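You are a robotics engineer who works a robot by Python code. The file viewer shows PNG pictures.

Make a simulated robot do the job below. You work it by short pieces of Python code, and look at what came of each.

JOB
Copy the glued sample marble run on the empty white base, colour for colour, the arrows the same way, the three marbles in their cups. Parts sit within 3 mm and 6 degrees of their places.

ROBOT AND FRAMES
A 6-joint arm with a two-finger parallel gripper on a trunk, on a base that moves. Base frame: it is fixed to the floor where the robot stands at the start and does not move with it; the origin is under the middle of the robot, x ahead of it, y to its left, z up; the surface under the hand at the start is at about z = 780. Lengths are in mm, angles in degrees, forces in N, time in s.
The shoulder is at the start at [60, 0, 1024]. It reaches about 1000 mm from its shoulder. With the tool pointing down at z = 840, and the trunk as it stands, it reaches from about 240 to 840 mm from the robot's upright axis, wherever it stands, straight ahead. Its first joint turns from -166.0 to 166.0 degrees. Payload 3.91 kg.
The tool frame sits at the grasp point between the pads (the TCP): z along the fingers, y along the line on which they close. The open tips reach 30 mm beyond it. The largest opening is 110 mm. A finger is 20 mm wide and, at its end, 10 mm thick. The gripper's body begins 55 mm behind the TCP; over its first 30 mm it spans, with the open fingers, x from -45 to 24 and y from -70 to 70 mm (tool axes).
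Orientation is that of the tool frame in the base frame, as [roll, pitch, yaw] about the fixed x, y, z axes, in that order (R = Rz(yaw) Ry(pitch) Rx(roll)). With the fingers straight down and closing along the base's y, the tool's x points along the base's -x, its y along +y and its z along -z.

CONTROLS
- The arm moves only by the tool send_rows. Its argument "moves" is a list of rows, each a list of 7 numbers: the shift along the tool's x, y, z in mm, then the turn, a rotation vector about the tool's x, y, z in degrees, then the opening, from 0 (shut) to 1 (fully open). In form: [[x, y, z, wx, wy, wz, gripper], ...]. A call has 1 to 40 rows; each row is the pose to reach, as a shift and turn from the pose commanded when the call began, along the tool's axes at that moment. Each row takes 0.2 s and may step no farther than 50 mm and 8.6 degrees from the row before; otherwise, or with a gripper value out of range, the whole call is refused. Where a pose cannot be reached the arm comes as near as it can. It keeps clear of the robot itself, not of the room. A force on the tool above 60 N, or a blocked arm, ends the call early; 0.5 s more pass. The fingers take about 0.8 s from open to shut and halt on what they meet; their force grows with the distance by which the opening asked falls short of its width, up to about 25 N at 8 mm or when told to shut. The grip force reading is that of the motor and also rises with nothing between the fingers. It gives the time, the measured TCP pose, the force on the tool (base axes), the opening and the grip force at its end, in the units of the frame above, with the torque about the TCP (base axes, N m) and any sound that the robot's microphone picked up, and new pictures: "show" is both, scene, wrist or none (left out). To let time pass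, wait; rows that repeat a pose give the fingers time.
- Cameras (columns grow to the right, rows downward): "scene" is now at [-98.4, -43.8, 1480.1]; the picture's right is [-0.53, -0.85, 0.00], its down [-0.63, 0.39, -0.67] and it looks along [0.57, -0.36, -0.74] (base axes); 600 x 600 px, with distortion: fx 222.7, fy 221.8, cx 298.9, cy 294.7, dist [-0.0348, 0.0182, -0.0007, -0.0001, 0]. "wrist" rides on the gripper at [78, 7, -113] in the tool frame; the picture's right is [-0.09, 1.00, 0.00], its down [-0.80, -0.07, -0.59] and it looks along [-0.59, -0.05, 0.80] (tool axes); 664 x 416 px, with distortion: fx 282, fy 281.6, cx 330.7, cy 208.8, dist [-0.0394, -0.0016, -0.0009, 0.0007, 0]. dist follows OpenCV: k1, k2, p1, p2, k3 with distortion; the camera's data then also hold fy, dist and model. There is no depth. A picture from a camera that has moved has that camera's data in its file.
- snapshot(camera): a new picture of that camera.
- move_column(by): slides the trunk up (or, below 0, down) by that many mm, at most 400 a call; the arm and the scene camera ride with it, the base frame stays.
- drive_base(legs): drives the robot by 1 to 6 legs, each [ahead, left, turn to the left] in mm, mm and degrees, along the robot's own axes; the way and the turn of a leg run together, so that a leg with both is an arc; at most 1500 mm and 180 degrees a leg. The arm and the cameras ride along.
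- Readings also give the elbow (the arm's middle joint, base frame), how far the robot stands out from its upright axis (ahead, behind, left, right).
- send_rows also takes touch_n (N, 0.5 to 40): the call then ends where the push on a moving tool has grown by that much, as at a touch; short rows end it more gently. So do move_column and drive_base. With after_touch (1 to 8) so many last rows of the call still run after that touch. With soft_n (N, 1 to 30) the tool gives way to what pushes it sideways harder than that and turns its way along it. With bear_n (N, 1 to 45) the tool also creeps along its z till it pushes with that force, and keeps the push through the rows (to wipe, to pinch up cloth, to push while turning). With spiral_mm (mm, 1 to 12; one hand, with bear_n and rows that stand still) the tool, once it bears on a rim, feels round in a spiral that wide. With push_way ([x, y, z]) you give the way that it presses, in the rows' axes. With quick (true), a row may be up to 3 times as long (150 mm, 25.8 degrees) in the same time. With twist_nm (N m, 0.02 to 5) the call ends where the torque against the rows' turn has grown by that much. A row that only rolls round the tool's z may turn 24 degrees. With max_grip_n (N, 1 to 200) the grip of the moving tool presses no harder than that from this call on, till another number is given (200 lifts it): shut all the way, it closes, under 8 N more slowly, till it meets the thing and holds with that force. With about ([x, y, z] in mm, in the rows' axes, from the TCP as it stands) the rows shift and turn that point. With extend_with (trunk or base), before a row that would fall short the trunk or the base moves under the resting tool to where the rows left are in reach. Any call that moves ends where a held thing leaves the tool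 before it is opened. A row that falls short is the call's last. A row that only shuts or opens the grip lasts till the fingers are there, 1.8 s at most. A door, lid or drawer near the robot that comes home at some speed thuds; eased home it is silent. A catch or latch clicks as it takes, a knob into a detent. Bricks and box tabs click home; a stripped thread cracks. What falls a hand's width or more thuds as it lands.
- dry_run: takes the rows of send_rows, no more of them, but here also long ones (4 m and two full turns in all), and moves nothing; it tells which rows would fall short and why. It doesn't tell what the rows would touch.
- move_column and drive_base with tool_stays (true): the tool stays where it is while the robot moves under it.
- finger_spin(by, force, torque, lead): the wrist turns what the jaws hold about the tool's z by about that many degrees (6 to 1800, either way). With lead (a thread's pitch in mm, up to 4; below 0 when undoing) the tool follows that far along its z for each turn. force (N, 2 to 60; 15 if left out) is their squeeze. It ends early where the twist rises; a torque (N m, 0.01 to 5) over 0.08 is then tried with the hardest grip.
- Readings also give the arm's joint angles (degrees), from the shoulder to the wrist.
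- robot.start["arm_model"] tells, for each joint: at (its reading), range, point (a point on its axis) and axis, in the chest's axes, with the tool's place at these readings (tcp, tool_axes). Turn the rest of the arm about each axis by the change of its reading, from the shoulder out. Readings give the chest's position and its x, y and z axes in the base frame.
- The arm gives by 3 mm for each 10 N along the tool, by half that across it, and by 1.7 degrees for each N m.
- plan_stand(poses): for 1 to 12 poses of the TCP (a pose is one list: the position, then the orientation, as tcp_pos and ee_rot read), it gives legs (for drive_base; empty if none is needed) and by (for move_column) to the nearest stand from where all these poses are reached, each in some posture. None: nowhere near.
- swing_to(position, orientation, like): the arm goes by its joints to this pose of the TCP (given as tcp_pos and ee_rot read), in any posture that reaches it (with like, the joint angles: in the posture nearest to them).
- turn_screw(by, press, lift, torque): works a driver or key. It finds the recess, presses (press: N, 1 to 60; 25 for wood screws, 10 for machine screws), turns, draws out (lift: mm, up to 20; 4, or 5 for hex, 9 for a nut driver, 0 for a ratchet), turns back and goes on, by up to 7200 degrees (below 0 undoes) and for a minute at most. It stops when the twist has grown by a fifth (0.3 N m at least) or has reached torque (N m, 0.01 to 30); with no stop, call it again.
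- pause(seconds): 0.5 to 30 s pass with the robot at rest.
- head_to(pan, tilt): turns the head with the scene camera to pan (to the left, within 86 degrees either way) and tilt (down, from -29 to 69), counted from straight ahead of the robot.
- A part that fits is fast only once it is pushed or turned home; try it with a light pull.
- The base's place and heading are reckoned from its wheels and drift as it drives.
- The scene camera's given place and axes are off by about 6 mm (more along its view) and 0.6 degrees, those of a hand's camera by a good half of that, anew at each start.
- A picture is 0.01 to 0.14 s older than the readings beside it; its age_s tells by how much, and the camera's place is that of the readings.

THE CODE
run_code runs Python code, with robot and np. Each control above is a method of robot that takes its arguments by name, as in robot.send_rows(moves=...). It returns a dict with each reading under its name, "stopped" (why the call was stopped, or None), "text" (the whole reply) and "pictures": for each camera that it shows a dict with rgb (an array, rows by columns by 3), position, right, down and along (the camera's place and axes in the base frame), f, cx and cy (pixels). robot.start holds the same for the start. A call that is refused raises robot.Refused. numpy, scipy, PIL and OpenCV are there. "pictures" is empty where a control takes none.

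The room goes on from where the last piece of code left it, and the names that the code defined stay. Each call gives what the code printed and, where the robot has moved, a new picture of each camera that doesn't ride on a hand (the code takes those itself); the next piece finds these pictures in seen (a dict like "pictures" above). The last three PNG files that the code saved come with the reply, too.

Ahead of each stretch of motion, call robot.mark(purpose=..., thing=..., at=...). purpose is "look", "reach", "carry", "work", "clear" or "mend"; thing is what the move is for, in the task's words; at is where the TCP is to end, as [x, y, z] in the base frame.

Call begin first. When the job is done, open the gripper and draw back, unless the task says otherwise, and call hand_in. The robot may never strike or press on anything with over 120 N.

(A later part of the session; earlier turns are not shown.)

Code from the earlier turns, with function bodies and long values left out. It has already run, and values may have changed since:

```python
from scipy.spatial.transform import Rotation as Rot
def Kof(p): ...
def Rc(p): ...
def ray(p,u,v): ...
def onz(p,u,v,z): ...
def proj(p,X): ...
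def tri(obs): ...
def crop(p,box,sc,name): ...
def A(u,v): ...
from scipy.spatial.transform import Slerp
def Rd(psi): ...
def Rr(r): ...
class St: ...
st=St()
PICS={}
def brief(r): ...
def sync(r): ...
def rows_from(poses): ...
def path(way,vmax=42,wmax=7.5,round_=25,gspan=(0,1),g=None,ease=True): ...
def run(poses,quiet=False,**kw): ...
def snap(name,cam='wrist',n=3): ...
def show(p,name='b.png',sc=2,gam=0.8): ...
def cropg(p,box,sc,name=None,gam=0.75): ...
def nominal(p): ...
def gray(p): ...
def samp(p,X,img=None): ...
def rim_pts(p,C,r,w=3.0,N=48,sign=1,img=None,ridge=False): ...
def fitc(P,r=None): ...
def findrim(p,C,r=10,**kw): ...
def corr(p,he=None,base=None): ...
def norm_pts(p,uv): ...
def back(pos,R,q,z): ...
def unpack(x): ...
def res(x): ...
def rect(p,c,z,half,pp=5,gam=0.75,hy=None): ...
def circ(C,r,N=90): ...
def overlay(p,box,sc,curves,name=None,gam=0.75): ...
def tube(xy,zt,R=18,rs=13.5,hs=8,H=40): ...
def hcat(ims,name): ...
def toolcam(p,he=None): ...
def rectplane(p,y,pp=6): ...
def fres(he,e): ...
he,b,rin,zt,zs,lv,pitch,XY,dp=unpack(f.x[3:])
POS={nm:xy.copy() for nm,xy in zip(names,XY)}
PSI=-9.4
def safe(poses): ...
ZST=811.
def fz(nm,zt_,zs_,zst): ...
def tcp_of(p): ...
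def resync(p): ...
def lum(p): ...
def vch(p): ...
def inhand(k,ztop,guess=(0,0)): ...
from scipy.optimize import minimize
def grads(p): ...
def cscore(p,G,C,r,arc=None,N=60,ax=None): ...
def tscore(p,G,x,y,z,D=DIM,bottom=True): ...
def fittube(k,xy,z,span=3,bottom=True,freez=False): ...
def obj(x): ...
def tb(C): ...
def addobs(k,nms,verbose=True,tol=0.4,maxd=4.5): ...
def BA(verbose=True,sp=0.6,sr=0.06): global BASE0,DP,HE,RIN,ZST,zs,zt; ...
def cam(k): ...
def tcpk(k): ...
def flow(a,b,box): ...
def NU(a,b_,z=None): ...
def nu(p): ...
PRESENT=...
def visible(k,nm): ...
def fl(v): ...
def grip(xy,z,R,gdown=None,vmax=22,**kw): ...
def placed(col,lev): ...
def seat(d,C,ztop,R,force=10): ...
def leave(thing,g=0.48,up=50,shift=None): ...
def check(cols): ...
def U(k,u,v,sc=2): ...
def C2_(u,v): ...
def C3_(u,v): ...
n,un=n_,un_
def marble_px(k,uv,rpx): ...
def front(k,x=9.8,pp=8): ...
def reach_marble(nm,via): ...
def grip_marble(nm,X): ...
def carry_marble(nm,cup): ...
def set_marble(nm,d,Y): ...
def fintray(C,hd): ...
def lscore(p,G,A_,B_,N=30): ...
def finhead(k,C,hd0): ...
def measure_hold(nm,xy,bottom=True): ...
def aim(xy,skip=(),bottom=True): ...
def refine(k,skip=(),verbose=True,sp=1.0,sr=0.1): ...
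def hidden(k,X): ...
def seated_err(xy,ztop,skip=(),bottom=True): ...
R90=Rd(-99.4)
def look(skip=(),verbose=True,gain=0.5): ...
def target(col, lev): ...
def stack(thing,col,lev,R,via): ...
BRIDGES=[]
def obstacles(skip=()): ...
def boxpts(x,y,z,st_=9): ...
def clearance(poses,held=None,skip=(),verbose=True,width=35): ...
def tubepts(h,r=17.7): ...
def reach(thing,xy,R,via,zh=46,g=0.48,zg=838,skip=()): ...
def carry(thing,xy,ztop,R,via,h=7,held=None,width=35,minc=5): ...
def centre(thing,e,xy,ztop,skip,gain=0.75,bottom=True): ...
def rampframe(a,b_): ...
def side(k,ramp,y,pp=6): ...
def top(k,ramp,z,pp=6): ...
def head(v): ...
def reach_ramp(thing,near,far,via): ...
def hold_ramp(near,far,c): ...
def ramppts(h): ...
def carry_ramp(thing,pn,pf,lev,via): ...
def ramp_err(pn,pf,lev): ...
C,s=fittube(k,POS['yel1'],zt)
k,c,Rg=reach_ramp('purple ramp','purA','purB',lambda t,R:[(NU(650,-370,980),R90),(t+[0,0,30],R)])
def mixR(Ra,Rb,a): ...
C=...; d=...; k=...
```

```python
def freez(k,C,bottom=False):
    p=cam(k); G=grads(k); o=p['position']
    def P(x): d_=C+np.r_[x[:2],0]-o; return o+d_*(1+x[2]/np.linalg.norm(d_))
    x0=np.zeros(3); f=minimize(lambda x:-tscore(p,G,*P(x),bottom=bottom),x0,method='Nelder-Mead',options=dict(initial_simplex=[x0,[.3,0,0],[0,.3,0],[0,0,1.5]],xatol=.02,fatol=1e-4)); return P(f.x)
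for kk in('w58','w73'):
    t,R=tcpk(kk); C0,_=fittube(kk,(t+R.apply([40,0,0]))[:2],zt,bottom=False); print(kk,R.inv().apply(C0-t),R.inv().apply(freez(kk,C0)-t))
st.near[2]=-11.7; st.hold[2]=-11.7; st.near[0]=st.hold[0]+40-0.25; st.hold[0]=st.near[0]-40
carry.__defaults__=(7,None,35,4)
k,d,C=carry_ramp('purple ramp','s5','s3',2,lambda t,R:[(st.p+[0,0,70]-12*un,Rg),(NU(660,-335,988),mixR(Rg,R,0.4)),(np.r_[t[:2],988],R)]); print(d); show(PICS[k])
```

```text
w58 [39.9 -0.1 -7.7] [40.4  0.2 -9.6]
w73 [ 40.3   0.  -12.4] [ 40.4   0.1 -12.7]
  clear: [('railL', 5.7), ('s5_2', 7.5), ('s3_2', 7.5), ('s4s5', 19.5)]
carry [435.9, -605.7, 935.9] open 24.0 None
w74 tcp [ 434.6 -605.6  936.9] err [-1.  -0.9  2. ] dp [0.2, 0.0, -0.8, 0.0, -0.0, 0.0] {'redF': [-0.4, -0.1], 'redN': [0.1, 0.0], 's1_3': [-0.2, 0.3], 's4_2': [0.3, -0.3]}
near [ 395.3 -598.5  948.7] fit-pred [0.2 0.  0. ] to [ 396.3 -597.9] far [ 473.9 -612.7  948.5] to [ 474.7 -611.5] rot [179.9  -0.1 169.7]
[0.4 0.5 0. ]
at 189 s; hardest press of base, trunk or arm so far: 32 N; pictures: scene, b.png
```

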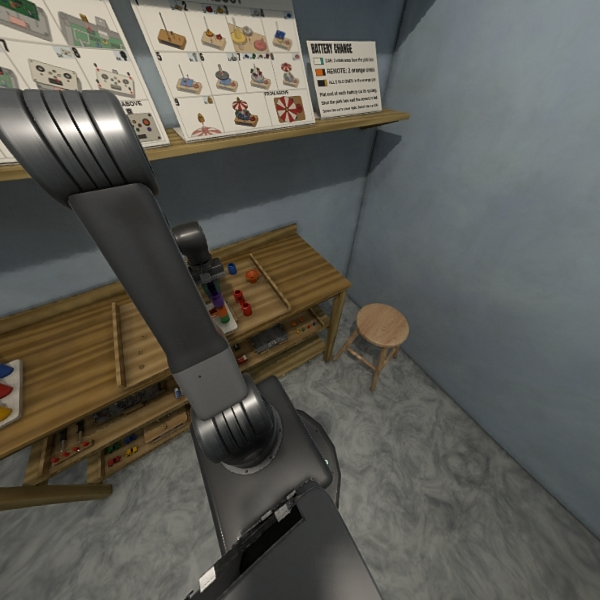

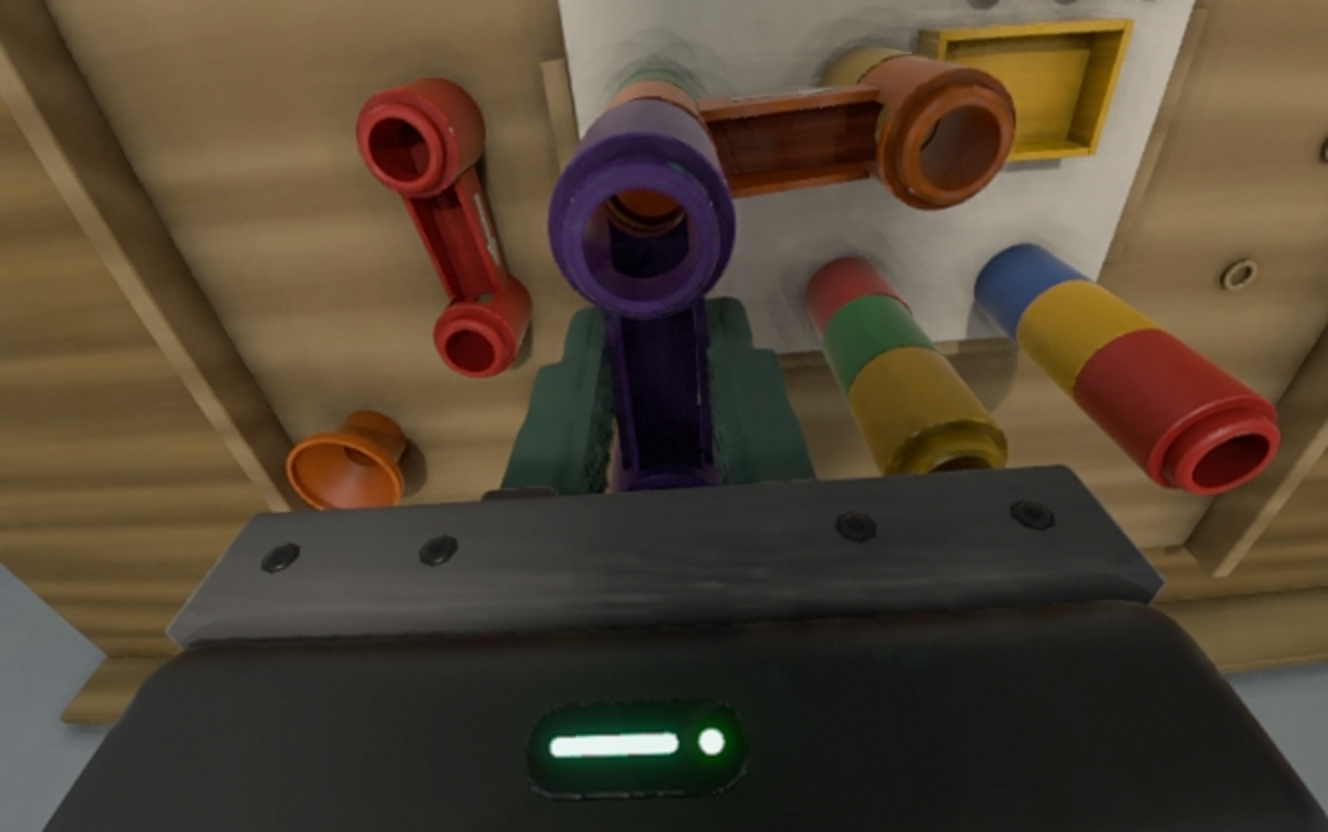

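```python
st.Rp=Rot.from_euler('z',0.3,degrees=True)*st.Rp
gap=seat(d,C,ZST+80,st.Rp,force=12)
e=ramp_err('s5','s3',2); show(PICS[st.k])
```

```text
seat [435.9, -603.7, 922.0] expected z 919.9 gap 2.1 F [1.0, 0.9, 2.5] M [0.04, 0.02, -0.04] stopped in row 7: the force on the tool  []
w75 tcp [ 435.7 -604.7  920.7] err [ 0.2  0.  -1.3] dp [1.0, -0.9, -0.3, 0.1, -0.1, 0.1] {'redF': [-0.3, -0.1], 'redN': [0.1, 0.0], 's1_3': [-0.2, 0.4], 's4_2': [0.3, -0.3]}
  seated: near off [0.1 0.2] far off [0.1 0.3] tops 932.3 932.6 vs 931.6 fit-pred [ 0.2 -0.   0. ]
at 191 s; hardest press of base, trunk or arm so far: 32 N; pictures: scene, b.png
```

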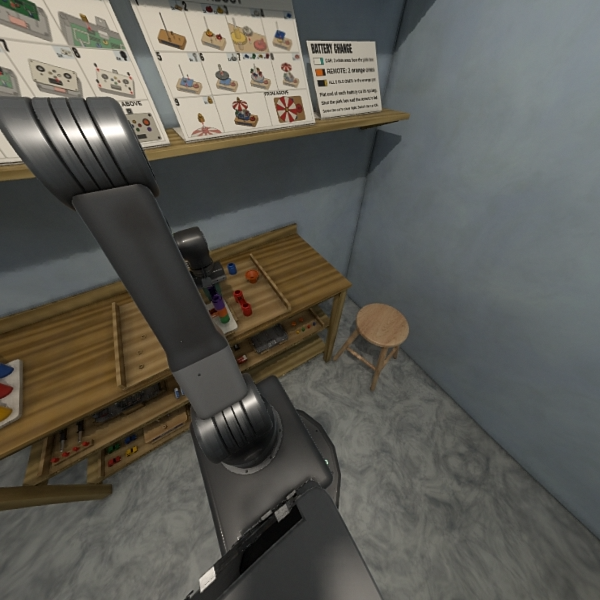

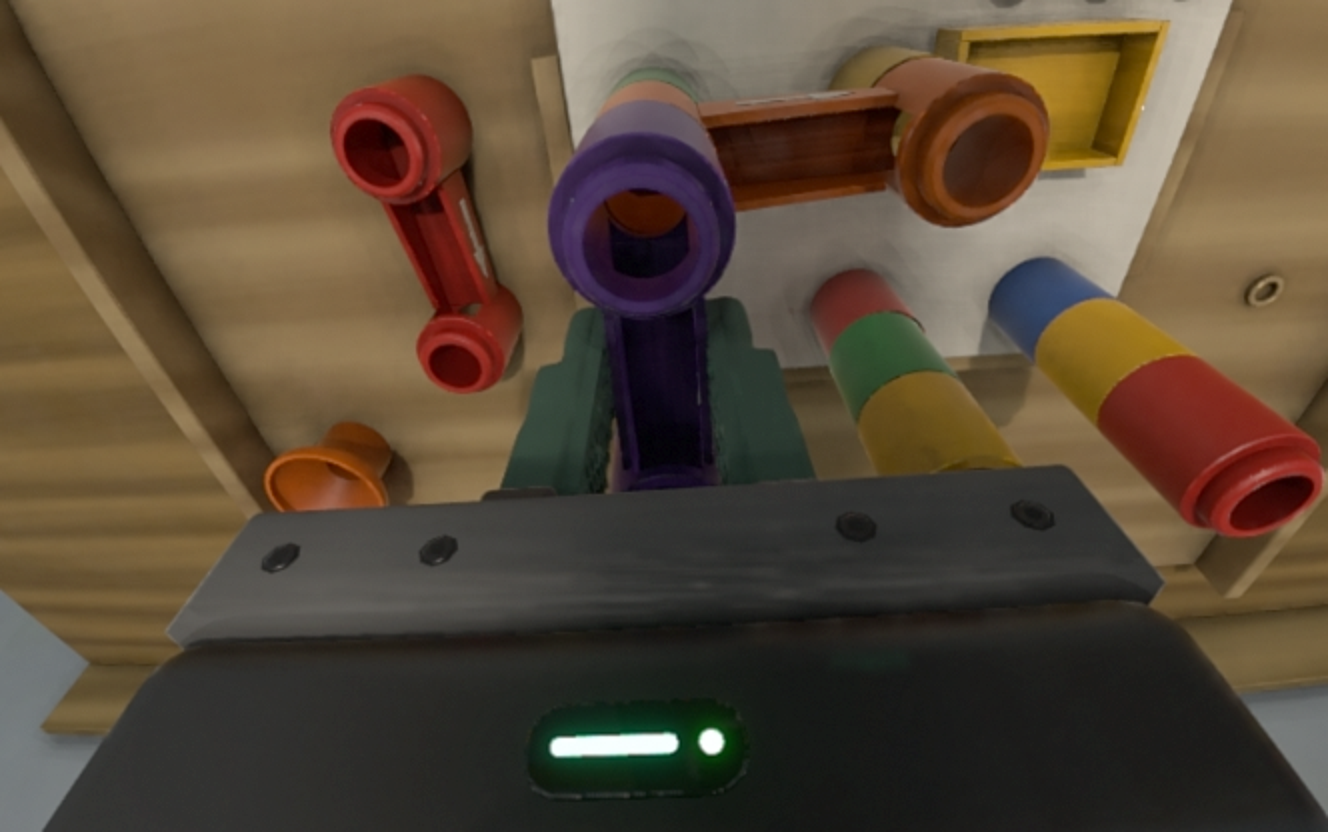

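```python
leave('purple ramp',g=0.38,up=60); placed('s5',3); placed('s3',3); BRIDGES.append(('s3','s5',ZST+80+28)); k=check(['s5_3','s3_3']); show(PICS[k],'a.png')
for a in('s5_3','s3_3','s4_2'): print(a,freez(k,np.r_[POS[a],fz(a,zt,zs,ZST)]))
R0_=Rd(PSI)
k=reach('green tube',POS['green2'],R0_,lambda t:[(NU(690,-487,980),R0_),(t+[0,0,40],R0_)])
C,s=fittube(k,POS['green2'],zt); print(C,s,POS['green2']); assert np.linalg.norm(C[:2]-POS['green2'])<2.5
grip(C,837.5,R0_,gdown=0.45)
k,C=measure_hold('green2',C)
gap,e,dz=stack('green tube','s1',3,R0_,lambda t:[(st.p+[0,0,70],R0_),(NU(665,-420,1000),R0_),(t+[0,0,20],R0_)]); show(PICS[st.k])
```

```text
leave [434.9, -604.0, 979.6] 41.8 None
w76 tcp [ 434.9 -603.9  979.8] err [-0.5  0.8 -1.6] dp [-0.1, 0.2, 1.2, 0.0, -0.1, 0.1] {'redF': [-0.2, -0.1], 'redN': [0.2, -0.0], 's1_3': [-0.3, 0.4], 's2_3': [0.0, -0.1], 's4_2*': [0.3, -0.2], 'tealN*': [-0.5, -0.5]}
  placed s5_3 off stud [-0.5 -0.3] score 4.45
  placed s3_3 off stud [ 0. -0.] score 4.25
s5_3 [ 395.5 -598.2  932.7]
s3_3 [ 476.  -612.1  929.7]
s4_2 [ 410.3 -518.9  892.2]
  clear: [('green2', 18.1), ('s3_3', 18.8), ('s2_3', 24.3), ('s5_3', 29.2)]
reach [660.5, -586.0, 885.6] [-179.9, -0.2, 170.3] 52.9 None
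w77 tcp [ 659.9 -587.1  885.8] err [ 0.9 -0.4 -0.4] dp [-0.2, -0.0, -0.6, -0.0, -0.1, -0.0] {'blue3': [-0.2, 0.1], 'green2': [0.0, 0.2], 'tealF': [0.1, -0.0], 'tealN': [0.1, -0.2]}
[ 659.1 -586.6  840.2] 4.823946261924633 [ 659.1 -586.7]
grip [658.8, -586.0, 836.4] open 34.2 F [0.7, -0.3, 2.1] None
w78 tcp [ 658.6 -587.3  838.3] err [-0.5 -0.7  0.8] dp [-0.5, 0.0, -0.3, -0.0, -0.0, -0.0] {'tealF': [0.0, 0.0], 'tealN': [-0.0, 0.0]}
hold [-1.2 -0.  -2. ] score 4.04
  clear: [('s1_3', 7.0), ('s2_3', 40.9), ('teal', 46.0), ('tealN', 50.0)]
carry [502.7, -453.7, 983.2] open 34.2 None
w79 tcp [ 500.9 -452.8  984. ] err [-0.3  1.6 -0.1] dp [-0.1, 1.2, 0.7, 0.0, 0.0, -0.0] {'s2_3': [-0.0, 0.2], 's3_3': [-0.2, -0.1], 's4_2': [0.1, -0.0], 's5_3': [-0.0, 0.0], 'tealN': [0.2, -0.1]}
held top [ 502.1 -453.   986. ] fit [ 501.8 -452.9  986. ] target [ 502.4 -454.6] rot [-179.6    0.1  170.4]
corr [ 0.3 -0.8  0. ]
seat [503.4, -453.7, 969.6] expected z 969.6 gap -0.0 F [0.8, 0.3, 1.4] M [0.0, -0.05, -0.01] stopped in row 7: the force on the tool  []
w80 tcp [ 502.8 -454.   969.9] err [1.5 0.4 0.2] dp [0.2, 0.4, -0.3, 0.0, 0.0, -0.0] {'s2_3': [-0.0, 0.1], 's3_3': [-0.2, -0.0], 's4_2': [0.2, -0.0], 'tealN': [0.2, -0.1]}
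  seated: off [ 2.  -0.1] top 971.8 vs 971.6
at 201 s; hardest press of base, trunk or arm so far: 32 N; pictures: scene, a.png, b.png
```

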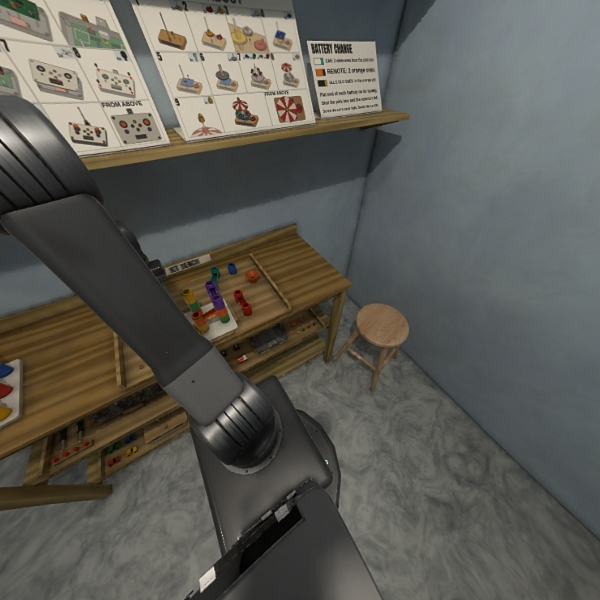

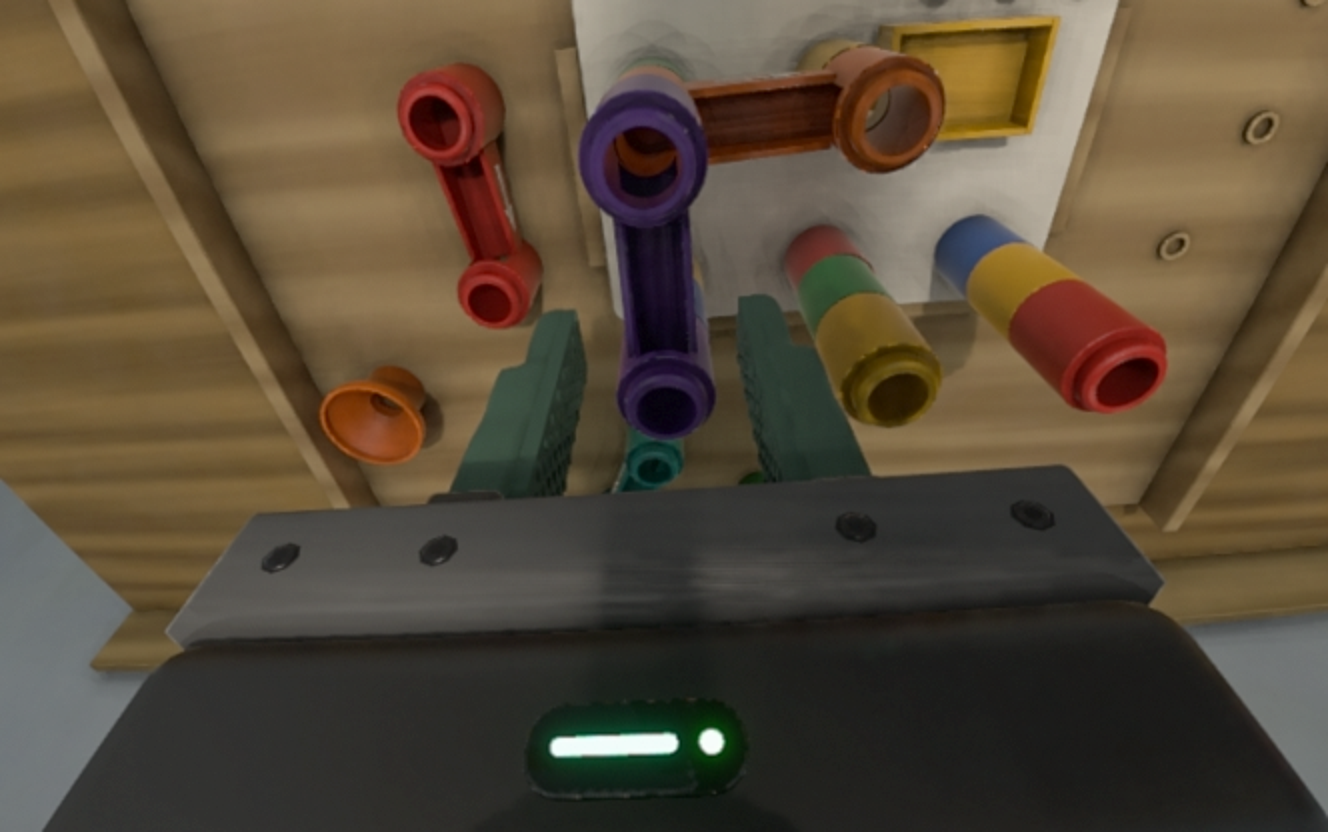

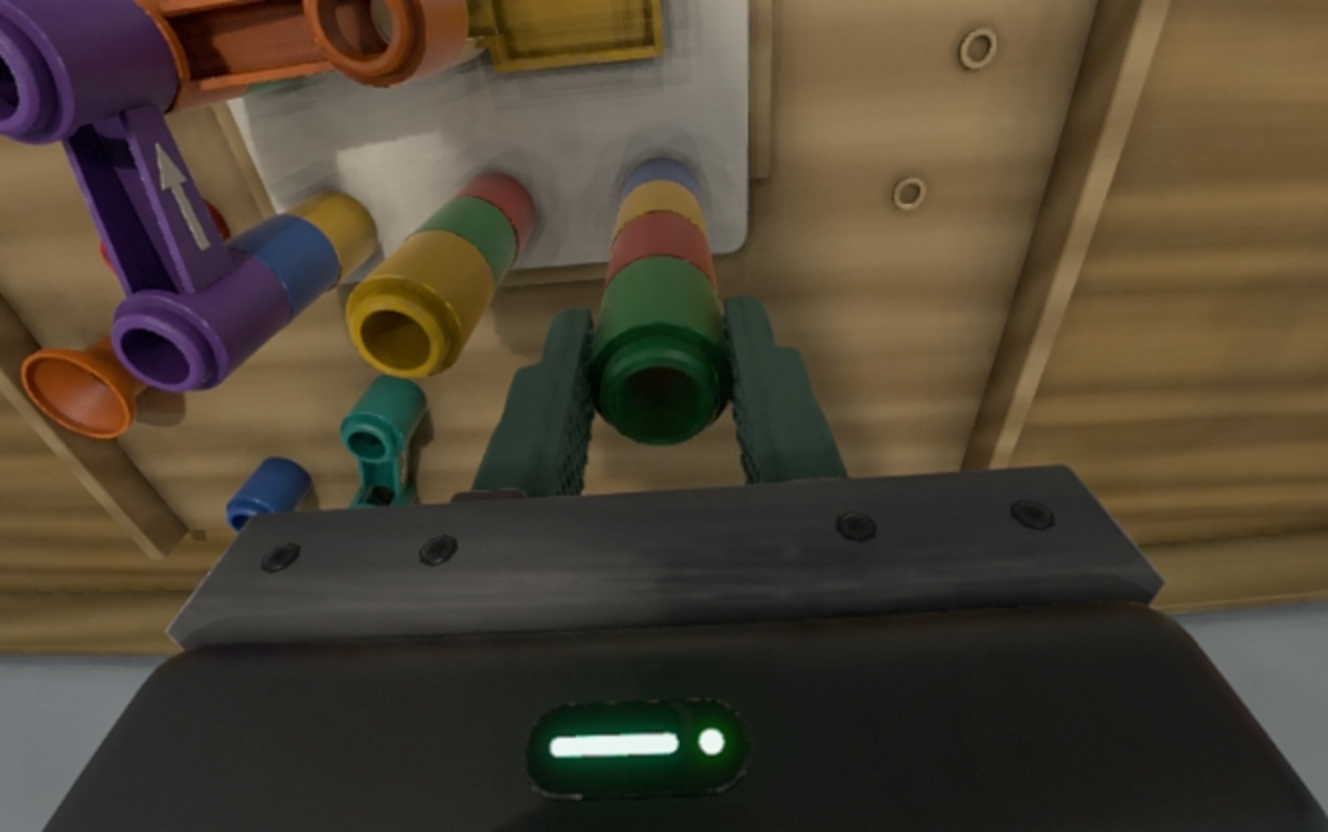

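```python
e,dz=centre('green tube',e,POS['s1'],ZST+120,('s1_3',),gain=0.9)
```

```text
centre F [1.5, 0.4, 2.5]
w81 tcp [ 500.  -453.1  969.9] err [0.5 1.2 0.2] dp [-0.0, -0.0, -0.1, 0.0, 0.0, -0.0] {'s2_3': [0.0, 0.1], 's3_3': [-0.2, -0.1], 's4_2': [0.1, -0.0], 'tealN': [0.1, -0.0]}
  seated: off [-0.8  0.7] top 971.9 vs 971.6
at 202 s; hardest press of base, trunk or arm so far: 32 N; pictures: scene
```

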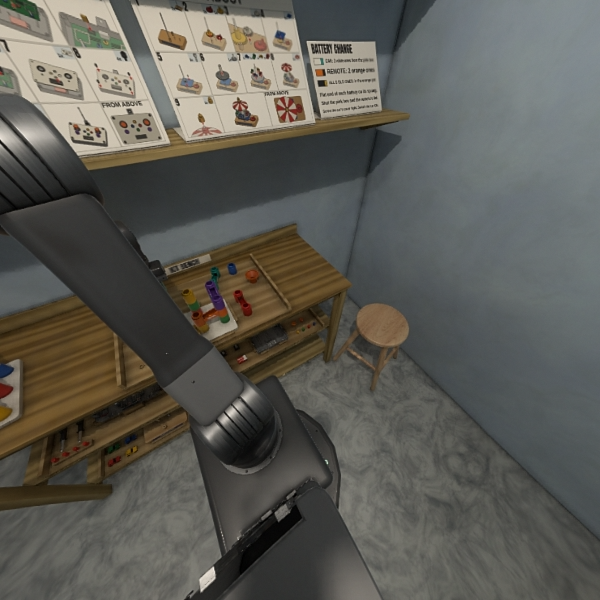

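```python
leave('green tube',up=52); placed('s1',4); k=check(['s1_4']); show(PICS[k],'a.png')
c,ax,ay=rampframe('redN','redF')
Rv=Rd(head(POS['redN']-POS['redF'])-180); Rg=Rot.from_rotvec(ax*4,degrees=True)*Rv; print(Rg.apply([0,0,1])@un)
cg=c-(Rg.apply([0,0,21]))[:2]
hov=np.r_[cg,832]-Rg.apply([0,0,56])
poses=safe(path([(NU(545,-470,1020),Rd(PSI)),(np.r_[hov[:2]-6*un[:2],990],Rg),(hov,Rg)],g=0.38,round_=25))
print(clearance(poses)); 
keep=st.p,st.R,st.g; st.p,st.R,st.g=hov,Rg,0.38; print(clearance(path([(np.r_[cg,832],Rg)],vmax=20),skip=('redN','redF'))); st.p,st.R,st.g=keep
```

```text
leave [499.9, -451.8, 1019.8] 53.0 None
w82 tcp [ 499.1 -452.8 1021.4] err [-0.4  1.4 -0.5] dp [-0.1, 0.2, -0.1, 0.0, 0.0, -0.0] {'blue3': [0.2, -0.1], 's2_3': [0.1, 0.1], 's3_3': [-0.2, -0.0], 's5_3': [-0.0, 0.1], 'tealN': [0.0, -0.1], 's4_2*': [0.1, -0.3]}
  placed s1_4 off stud [-0.3  0.3] score 4.32
0.06977209978993214
  clear: [('s1_4', 19.3), ('s3_3', 24.7), ('redN', 25.5), ('redF', 25.5)]
19.29492077056352
  clear: [('s3_3', 15.7), ('s5_3', 18.6), ('s3s5', 20.7), ('s4s5', 26.3)]
15.661228611393177
at 204 s; hardest press of base, trunk or arm so far: 32 N; pictures: scene, a.png
```

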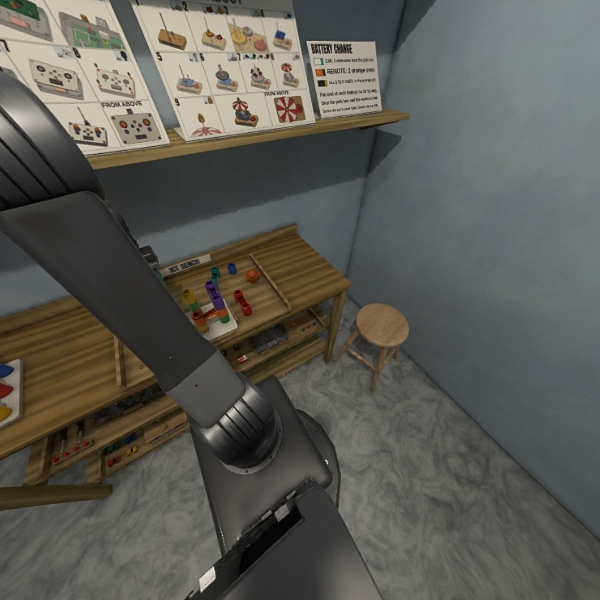

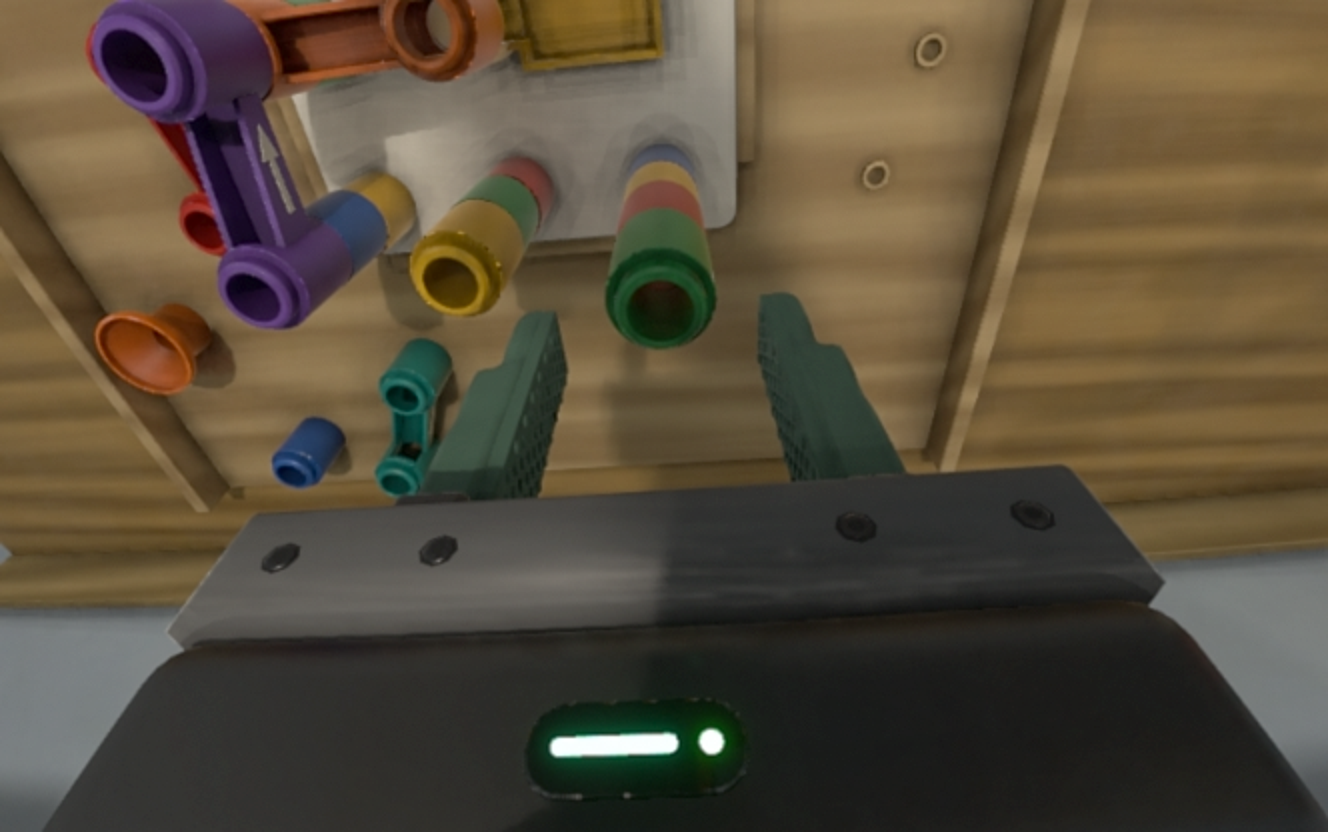

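```python
robot.mark(purpose='reach',thing='red ramp',at=fl(np.r_[cg,832]))
r=run(poses,quiet=True); print(r['tcp_pos'],r['ee_rot'],r['stopped']); k=look()
Cn,_=fittube(k,POS['redN'],zt,bottom=False); Cf,_=fittube(k,POS['redF'],zt,bottom=False); print(Cn,POS['redN'],Cf,POS['redF']); show(PICS[k])
S=snap('sx','scene'); cropg(S,(170,220,300,350),7,'a.png');
```

```text
[416.8, -695.5, 885.0] [175.9, 0.2, 171.5] None
w83 tcp [ 415.5 -695.6  883.4] err [-0.2 -2.  -4.4] dp [-1.0, -1.0, -0.2, 0.1, -0.0, 0.0] {'redN': [0.1, -0.0], 's5_3': [-0.0, -0.0], 'redF*': [0.2, -0.1]}
[ 377.  -682.4  840.2] [ 376.9 -682.4] [ 455.3 -694.1  840.2] [ 456.  -694.1]
at 207 s; hardest press of base, trunk or arm so far: 32 N; pictures: scene, b.png, a.png
```

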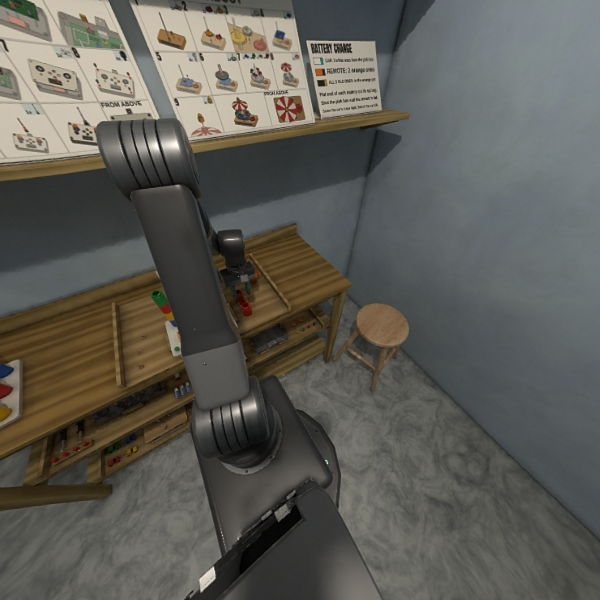

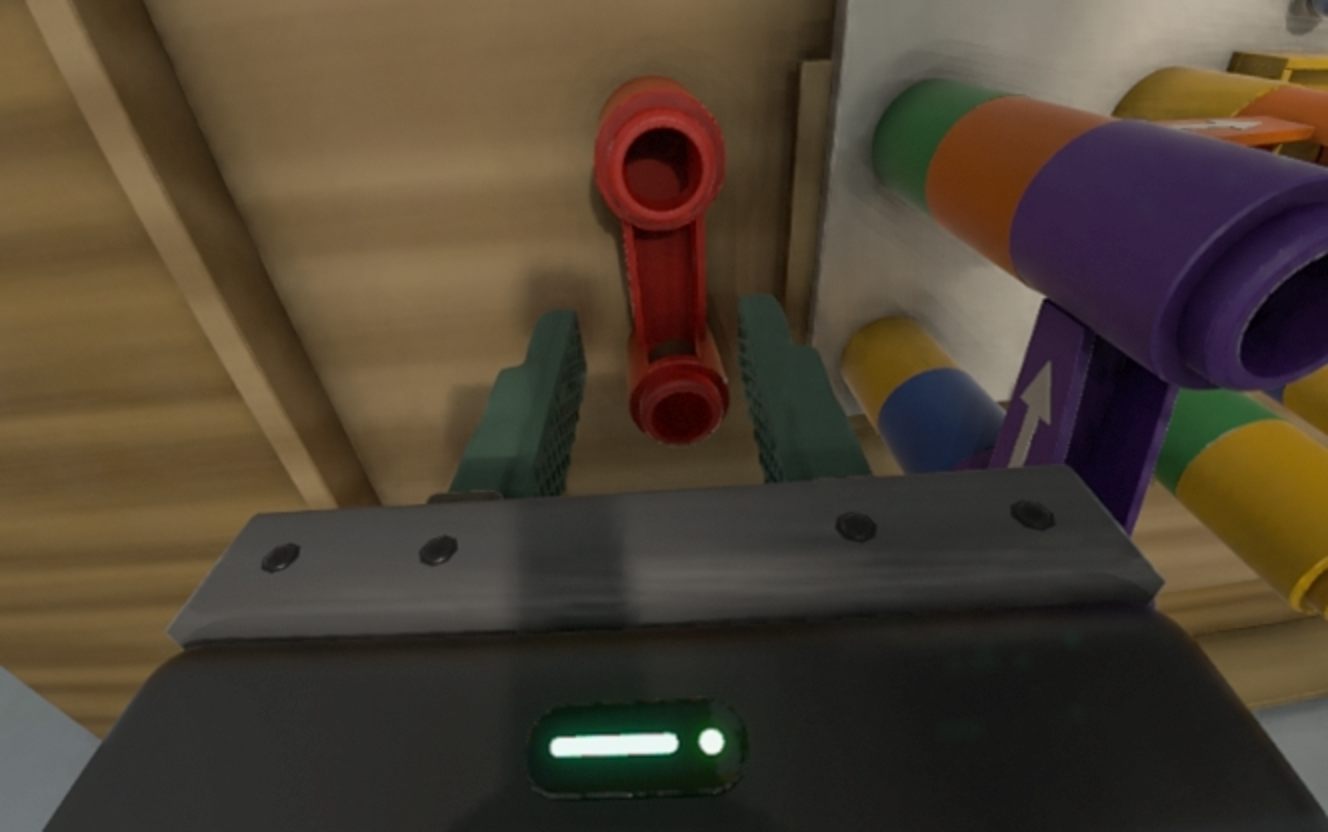

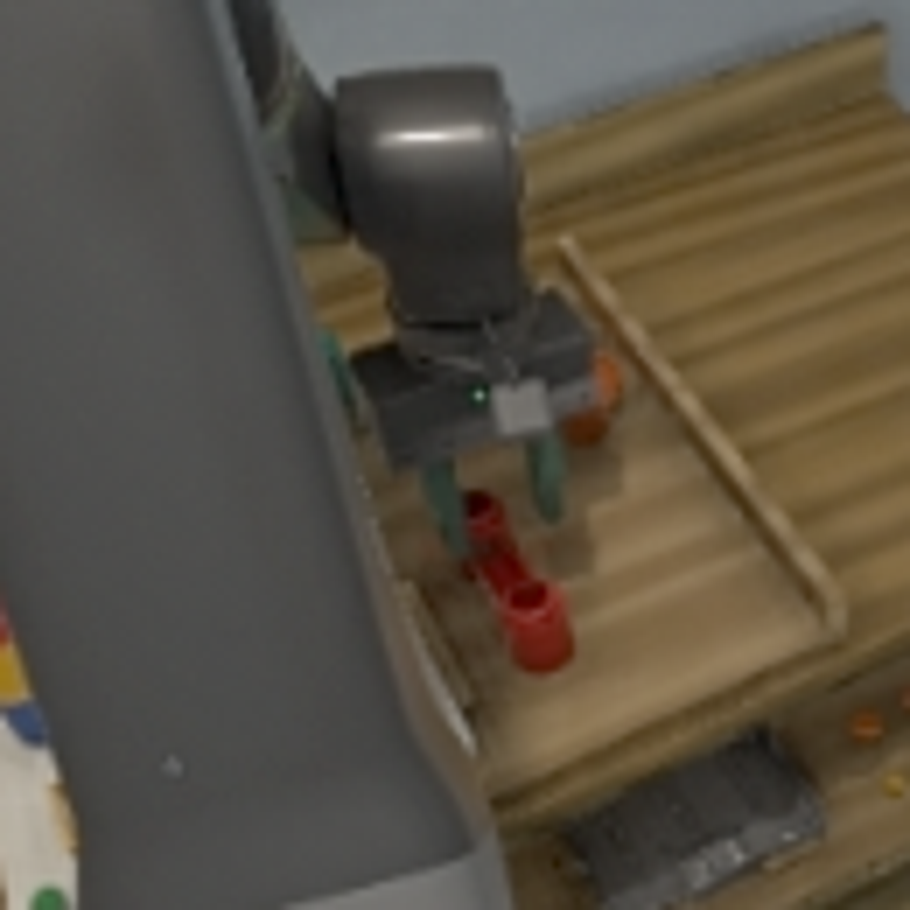

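```python
grip(cg,832.5,Rg,gdown=0.36,vmax=18)
PRESENT.discard('redN'); PRESENT.discard('redF'); k=look(); t,R=tcpk(k)
C0,s=fittube(k,(t+R.apply([40,0,-8]))[:2],zt+1,bottom=False); print('near',R.inv().apply(C0-t),R.inv().apply(freez(k,C0)-t),s)
st.near=R.inv().apply(C0-t); st.near[1]=0.5*st.near[1]; st.hold=st.near-[40,st.near[1],0]; show(PICS[k],'a.png')
k,d,C=carry_ramp('red ramp','s2','s3',3,lambda t,R:[(st.p-Rg.apply([0,0,166]),Rg),(np.r_[t[:2],1008],R)]); print(d); show(PICS[k])
tt,RR=tcpk(k); C0,s=fittube(k,(tt+RR.apply(st.near))[:2],(tt+RR.apply(st.near))[2],bottom=False); print('near',RR.inv().apply(C0-tt),RR.inv().apply(freez(k,C0)-tt),s)
```

```text
grip [418.1, -689.8, 832.9] open 23.9 F [-0.7, -0.2, 0.6] None
w84 tcp [ 417.3 -690.8  833.6] err [ 1.  -1.2  1.1] dp [0.0, 0.0, 0.0, 0.0, 0.0, 0.0] {}
near [40.2  0.5 -7.8] [40.6  0.6 -9.2] 4.129386015757608
  clear: [('s2_3', 7.5), ('s3_3', 7.5), ('s5_3', 19.2), ('s3s5', 19.5)]
carry [483.2, -572.4, 977.4] open 23.9 None
w85 tcp [ 482.8 -572.4  977.9] err [ 1.   0.  -0.9] dp [-0.0, 1.3, -0.7, -0.0, -0.0, 0.1] {'s4_2': [0.2, -0.2], 's5_3': [-0.2, 0.1], 'tealF': [0.1, 0.3], 'tealN': [-0.0, 0.1]}
near [ 490.1 -533.   985.6] fit-pred [-0.  -0.1  0. ] to [ 488.9 -532.9] far [ 475.8 -611.6  985.8] to [ 474.8 -611.7] rot [179.8   0.2  79.9]
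[-0.6 -0.   0. ]
near [40.1  0.3 -7.8] [40.4  0.3 -9.1] 4.0203240773583095
at 213 s; hardest press of base, trunk or arm so far: 32 N; pictures: scene, a.png, b.png
```

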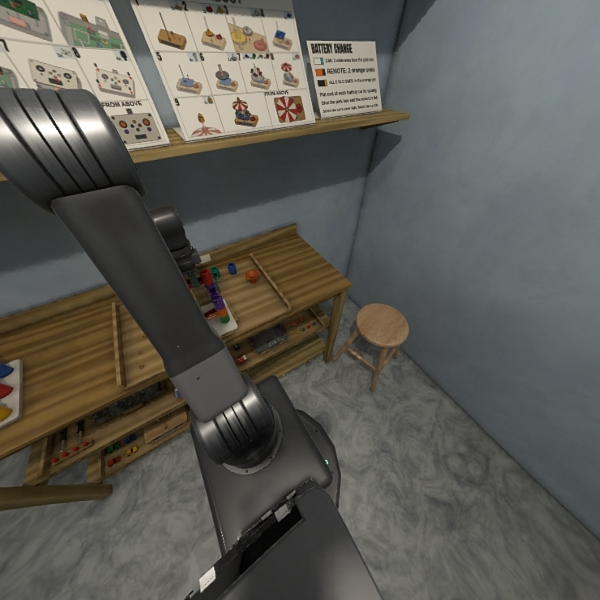

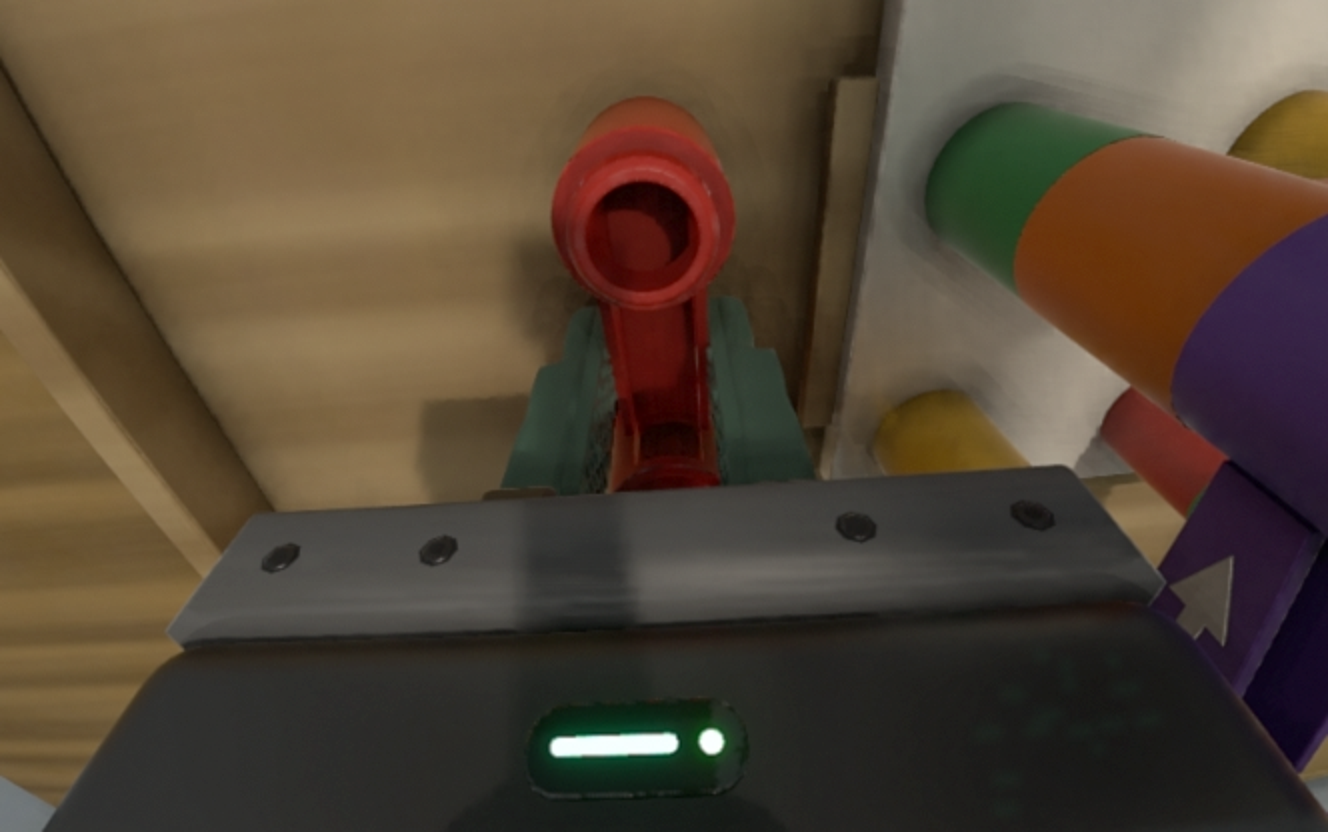

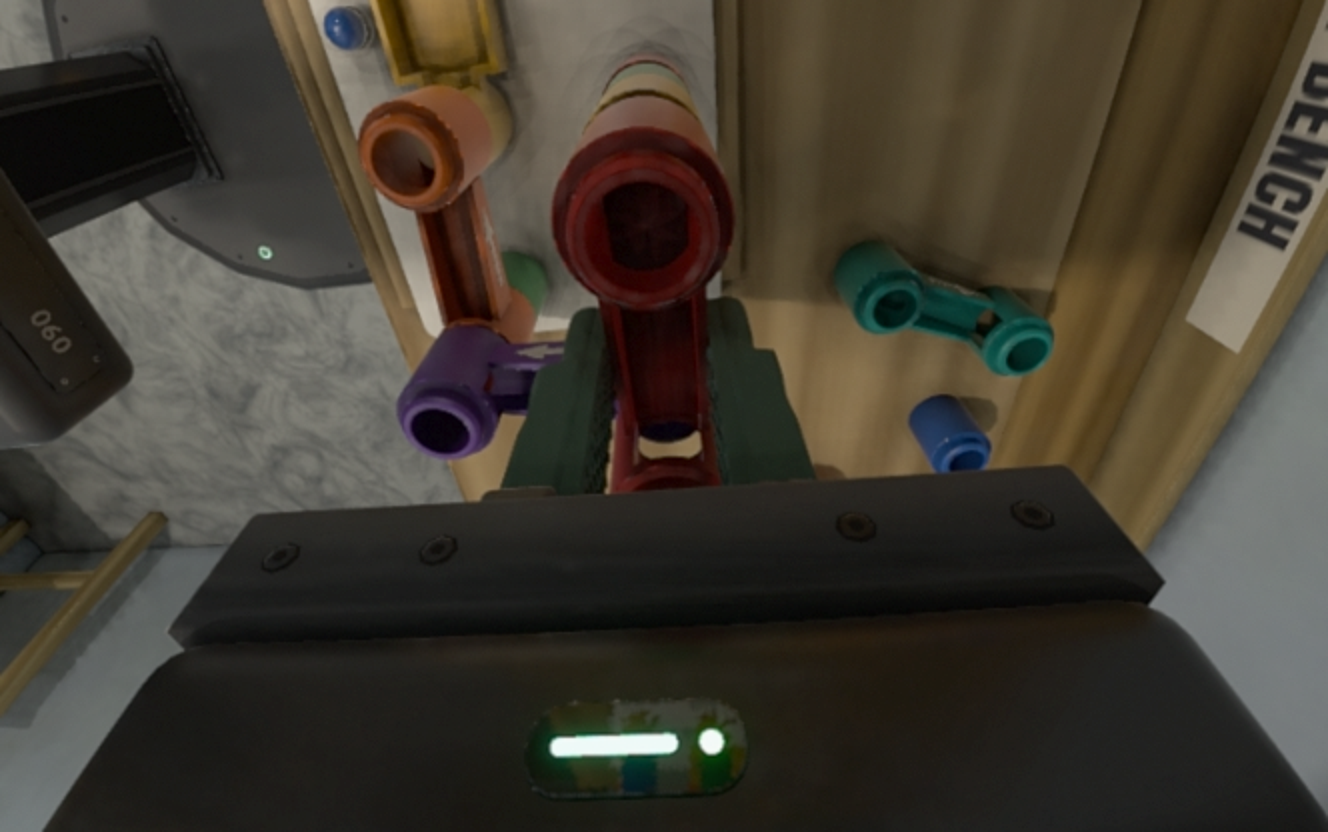

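```python
gap=seat(d+[-0.5,-0.2,0],C,ZST+120,st.Rp,force=12)
e=ramp_err('s2','s3',3); show(PICS[st.k])
```

```text
seat [483.4, -572.1, 964.2] expected z 963.8 gap 0.4 F [-0.4, -0.6, 2.9] M [-0.08, -0.03, -0.02] stopped in row 7: the force on the tool  []
w86 tcp [ 481.6 -572.6  964.5] err [0.4 0.1 0.5] dp [-0.6, 0.2, -0.6, -0.0, 0.0, 0.0] {'s4_2': [0.2, 0.0], 's5_3': [-0.2, -0.1], 'tealF': [-0.1, 0.2], 'tealN': [-0.1, 0.1]}
  seated: near off [ 0.5 -0.2] far off [-0.3 -0. ] tops 972.1 972.5 vs 971.6 fit-pred [ 0.  -0.1  0. ]
at 215 s; hardest press of base, trunk or arm so far: 32 N; pictures: scene, b.png
```

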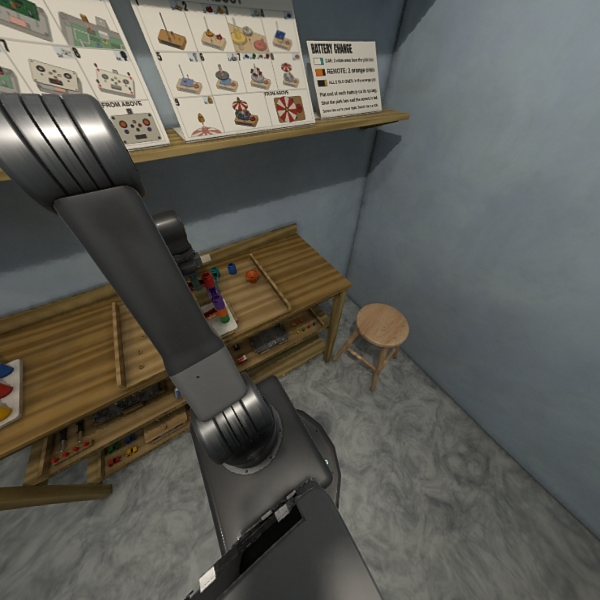

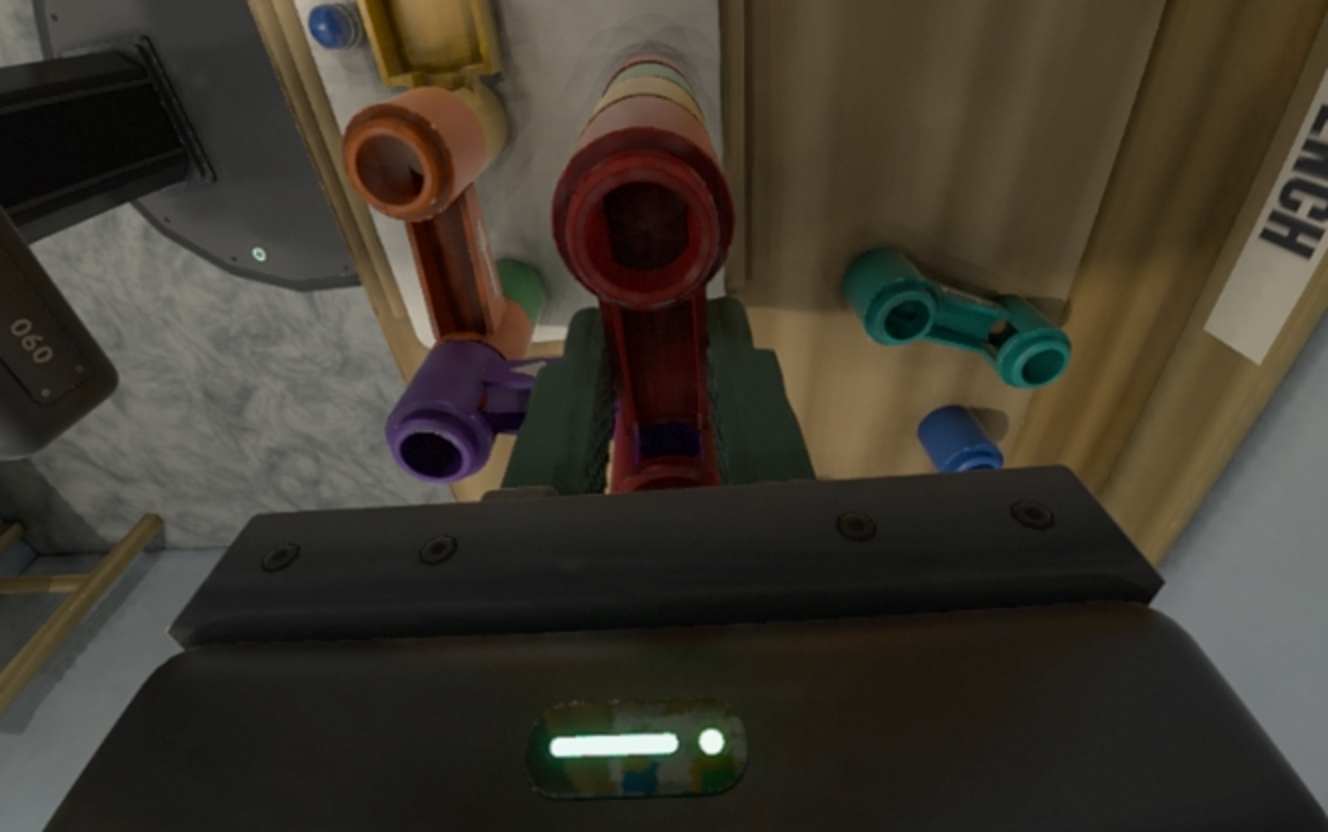

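```python
def shelfgap(poses):
    g=1e9
    for p,R,_ in poses:
        wr=np.array(p)-205*R.apply([0,0,1]); dn=max(655-wr@n,0); dz=max(1292-wr[2],0); g=min(g,np.hypot(dn,dz)-50)
    return g
def safe(poses):
    g=shelfgap(poses); print('  shelf gap %.0f'%g); assert g>24; return poses
leave('red ramp',g=0.38,up=55); placed('s2',4); placed('s3',4); BRIDGES.append(('s2','s3',ZST+120+28)); k=check(['s2_4','s3_4']); show(PICS[k],'a.png')
k,c,Rg=reach_ramp('teal ramp','tealN','tealF',lambda t,R:[(NU(605,-585,1016),mixR(st.R,R,0.25)),(NU(695,-580,965),R)]); show(PICS[k])
keep=st.p; print(clearance(path([(np.r_[c,832],Rg)],vmax=20),skip=('tealN','tealF')))
```

```text
leave [481.8, -571.7, 1019.0] 42.0 None
w87 tcp [ 481.2 -571.9 1019.5] err [0.  0.8 0.2] dp [-0.4, 0.4, -0.0, -0.0, -0.0, 0.0] {'s4_2': [0.1, -0.0], 'tealF': [0.1, 0.2], 'tealN': [0.0, 0.0]}
  placed s2_4 off stud [ 0.4 -0.1] score 4.73
  placed s3_4 off stud [-0.2 -0.2] score 5.30
  shelf gap 36
  clear: [('s3_4', 15.6), ('tealF', 25.9), ('tealN', 25.9), ('s2s3', 27.7)]
reach [614.3, -667.5, 888.3] [180.0, -0.1, 146.2] 42.0 None
w88 tcp [ 612.4 -667.7  888.3] err [-2.5 -0.6  0.1] dp [-0.4, 0.4, -0.4, -0.0, -0.0, 0.0] {'tealF': [-0.0, 0.2], 'tealN': [0.0, -0.1]}
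ends [ 581.7 -645.   840.2] [ 581.6 -644.9] 4.2 [ 647.9 -688.9  840.2] [ 648.2 -689.2] 4.1 len 79.5 head 146.4796765753699 146.3960539984084
  clear: [('s3_4', 28.9), ('s2s3', 34.0), ('s3s5', 35.2), ('blue3', 42.1)]
28.862349149194415
at 220 s; hardest press of base, trunk or arm so far: 32 N; pictures: scene, a.png, b.png
```

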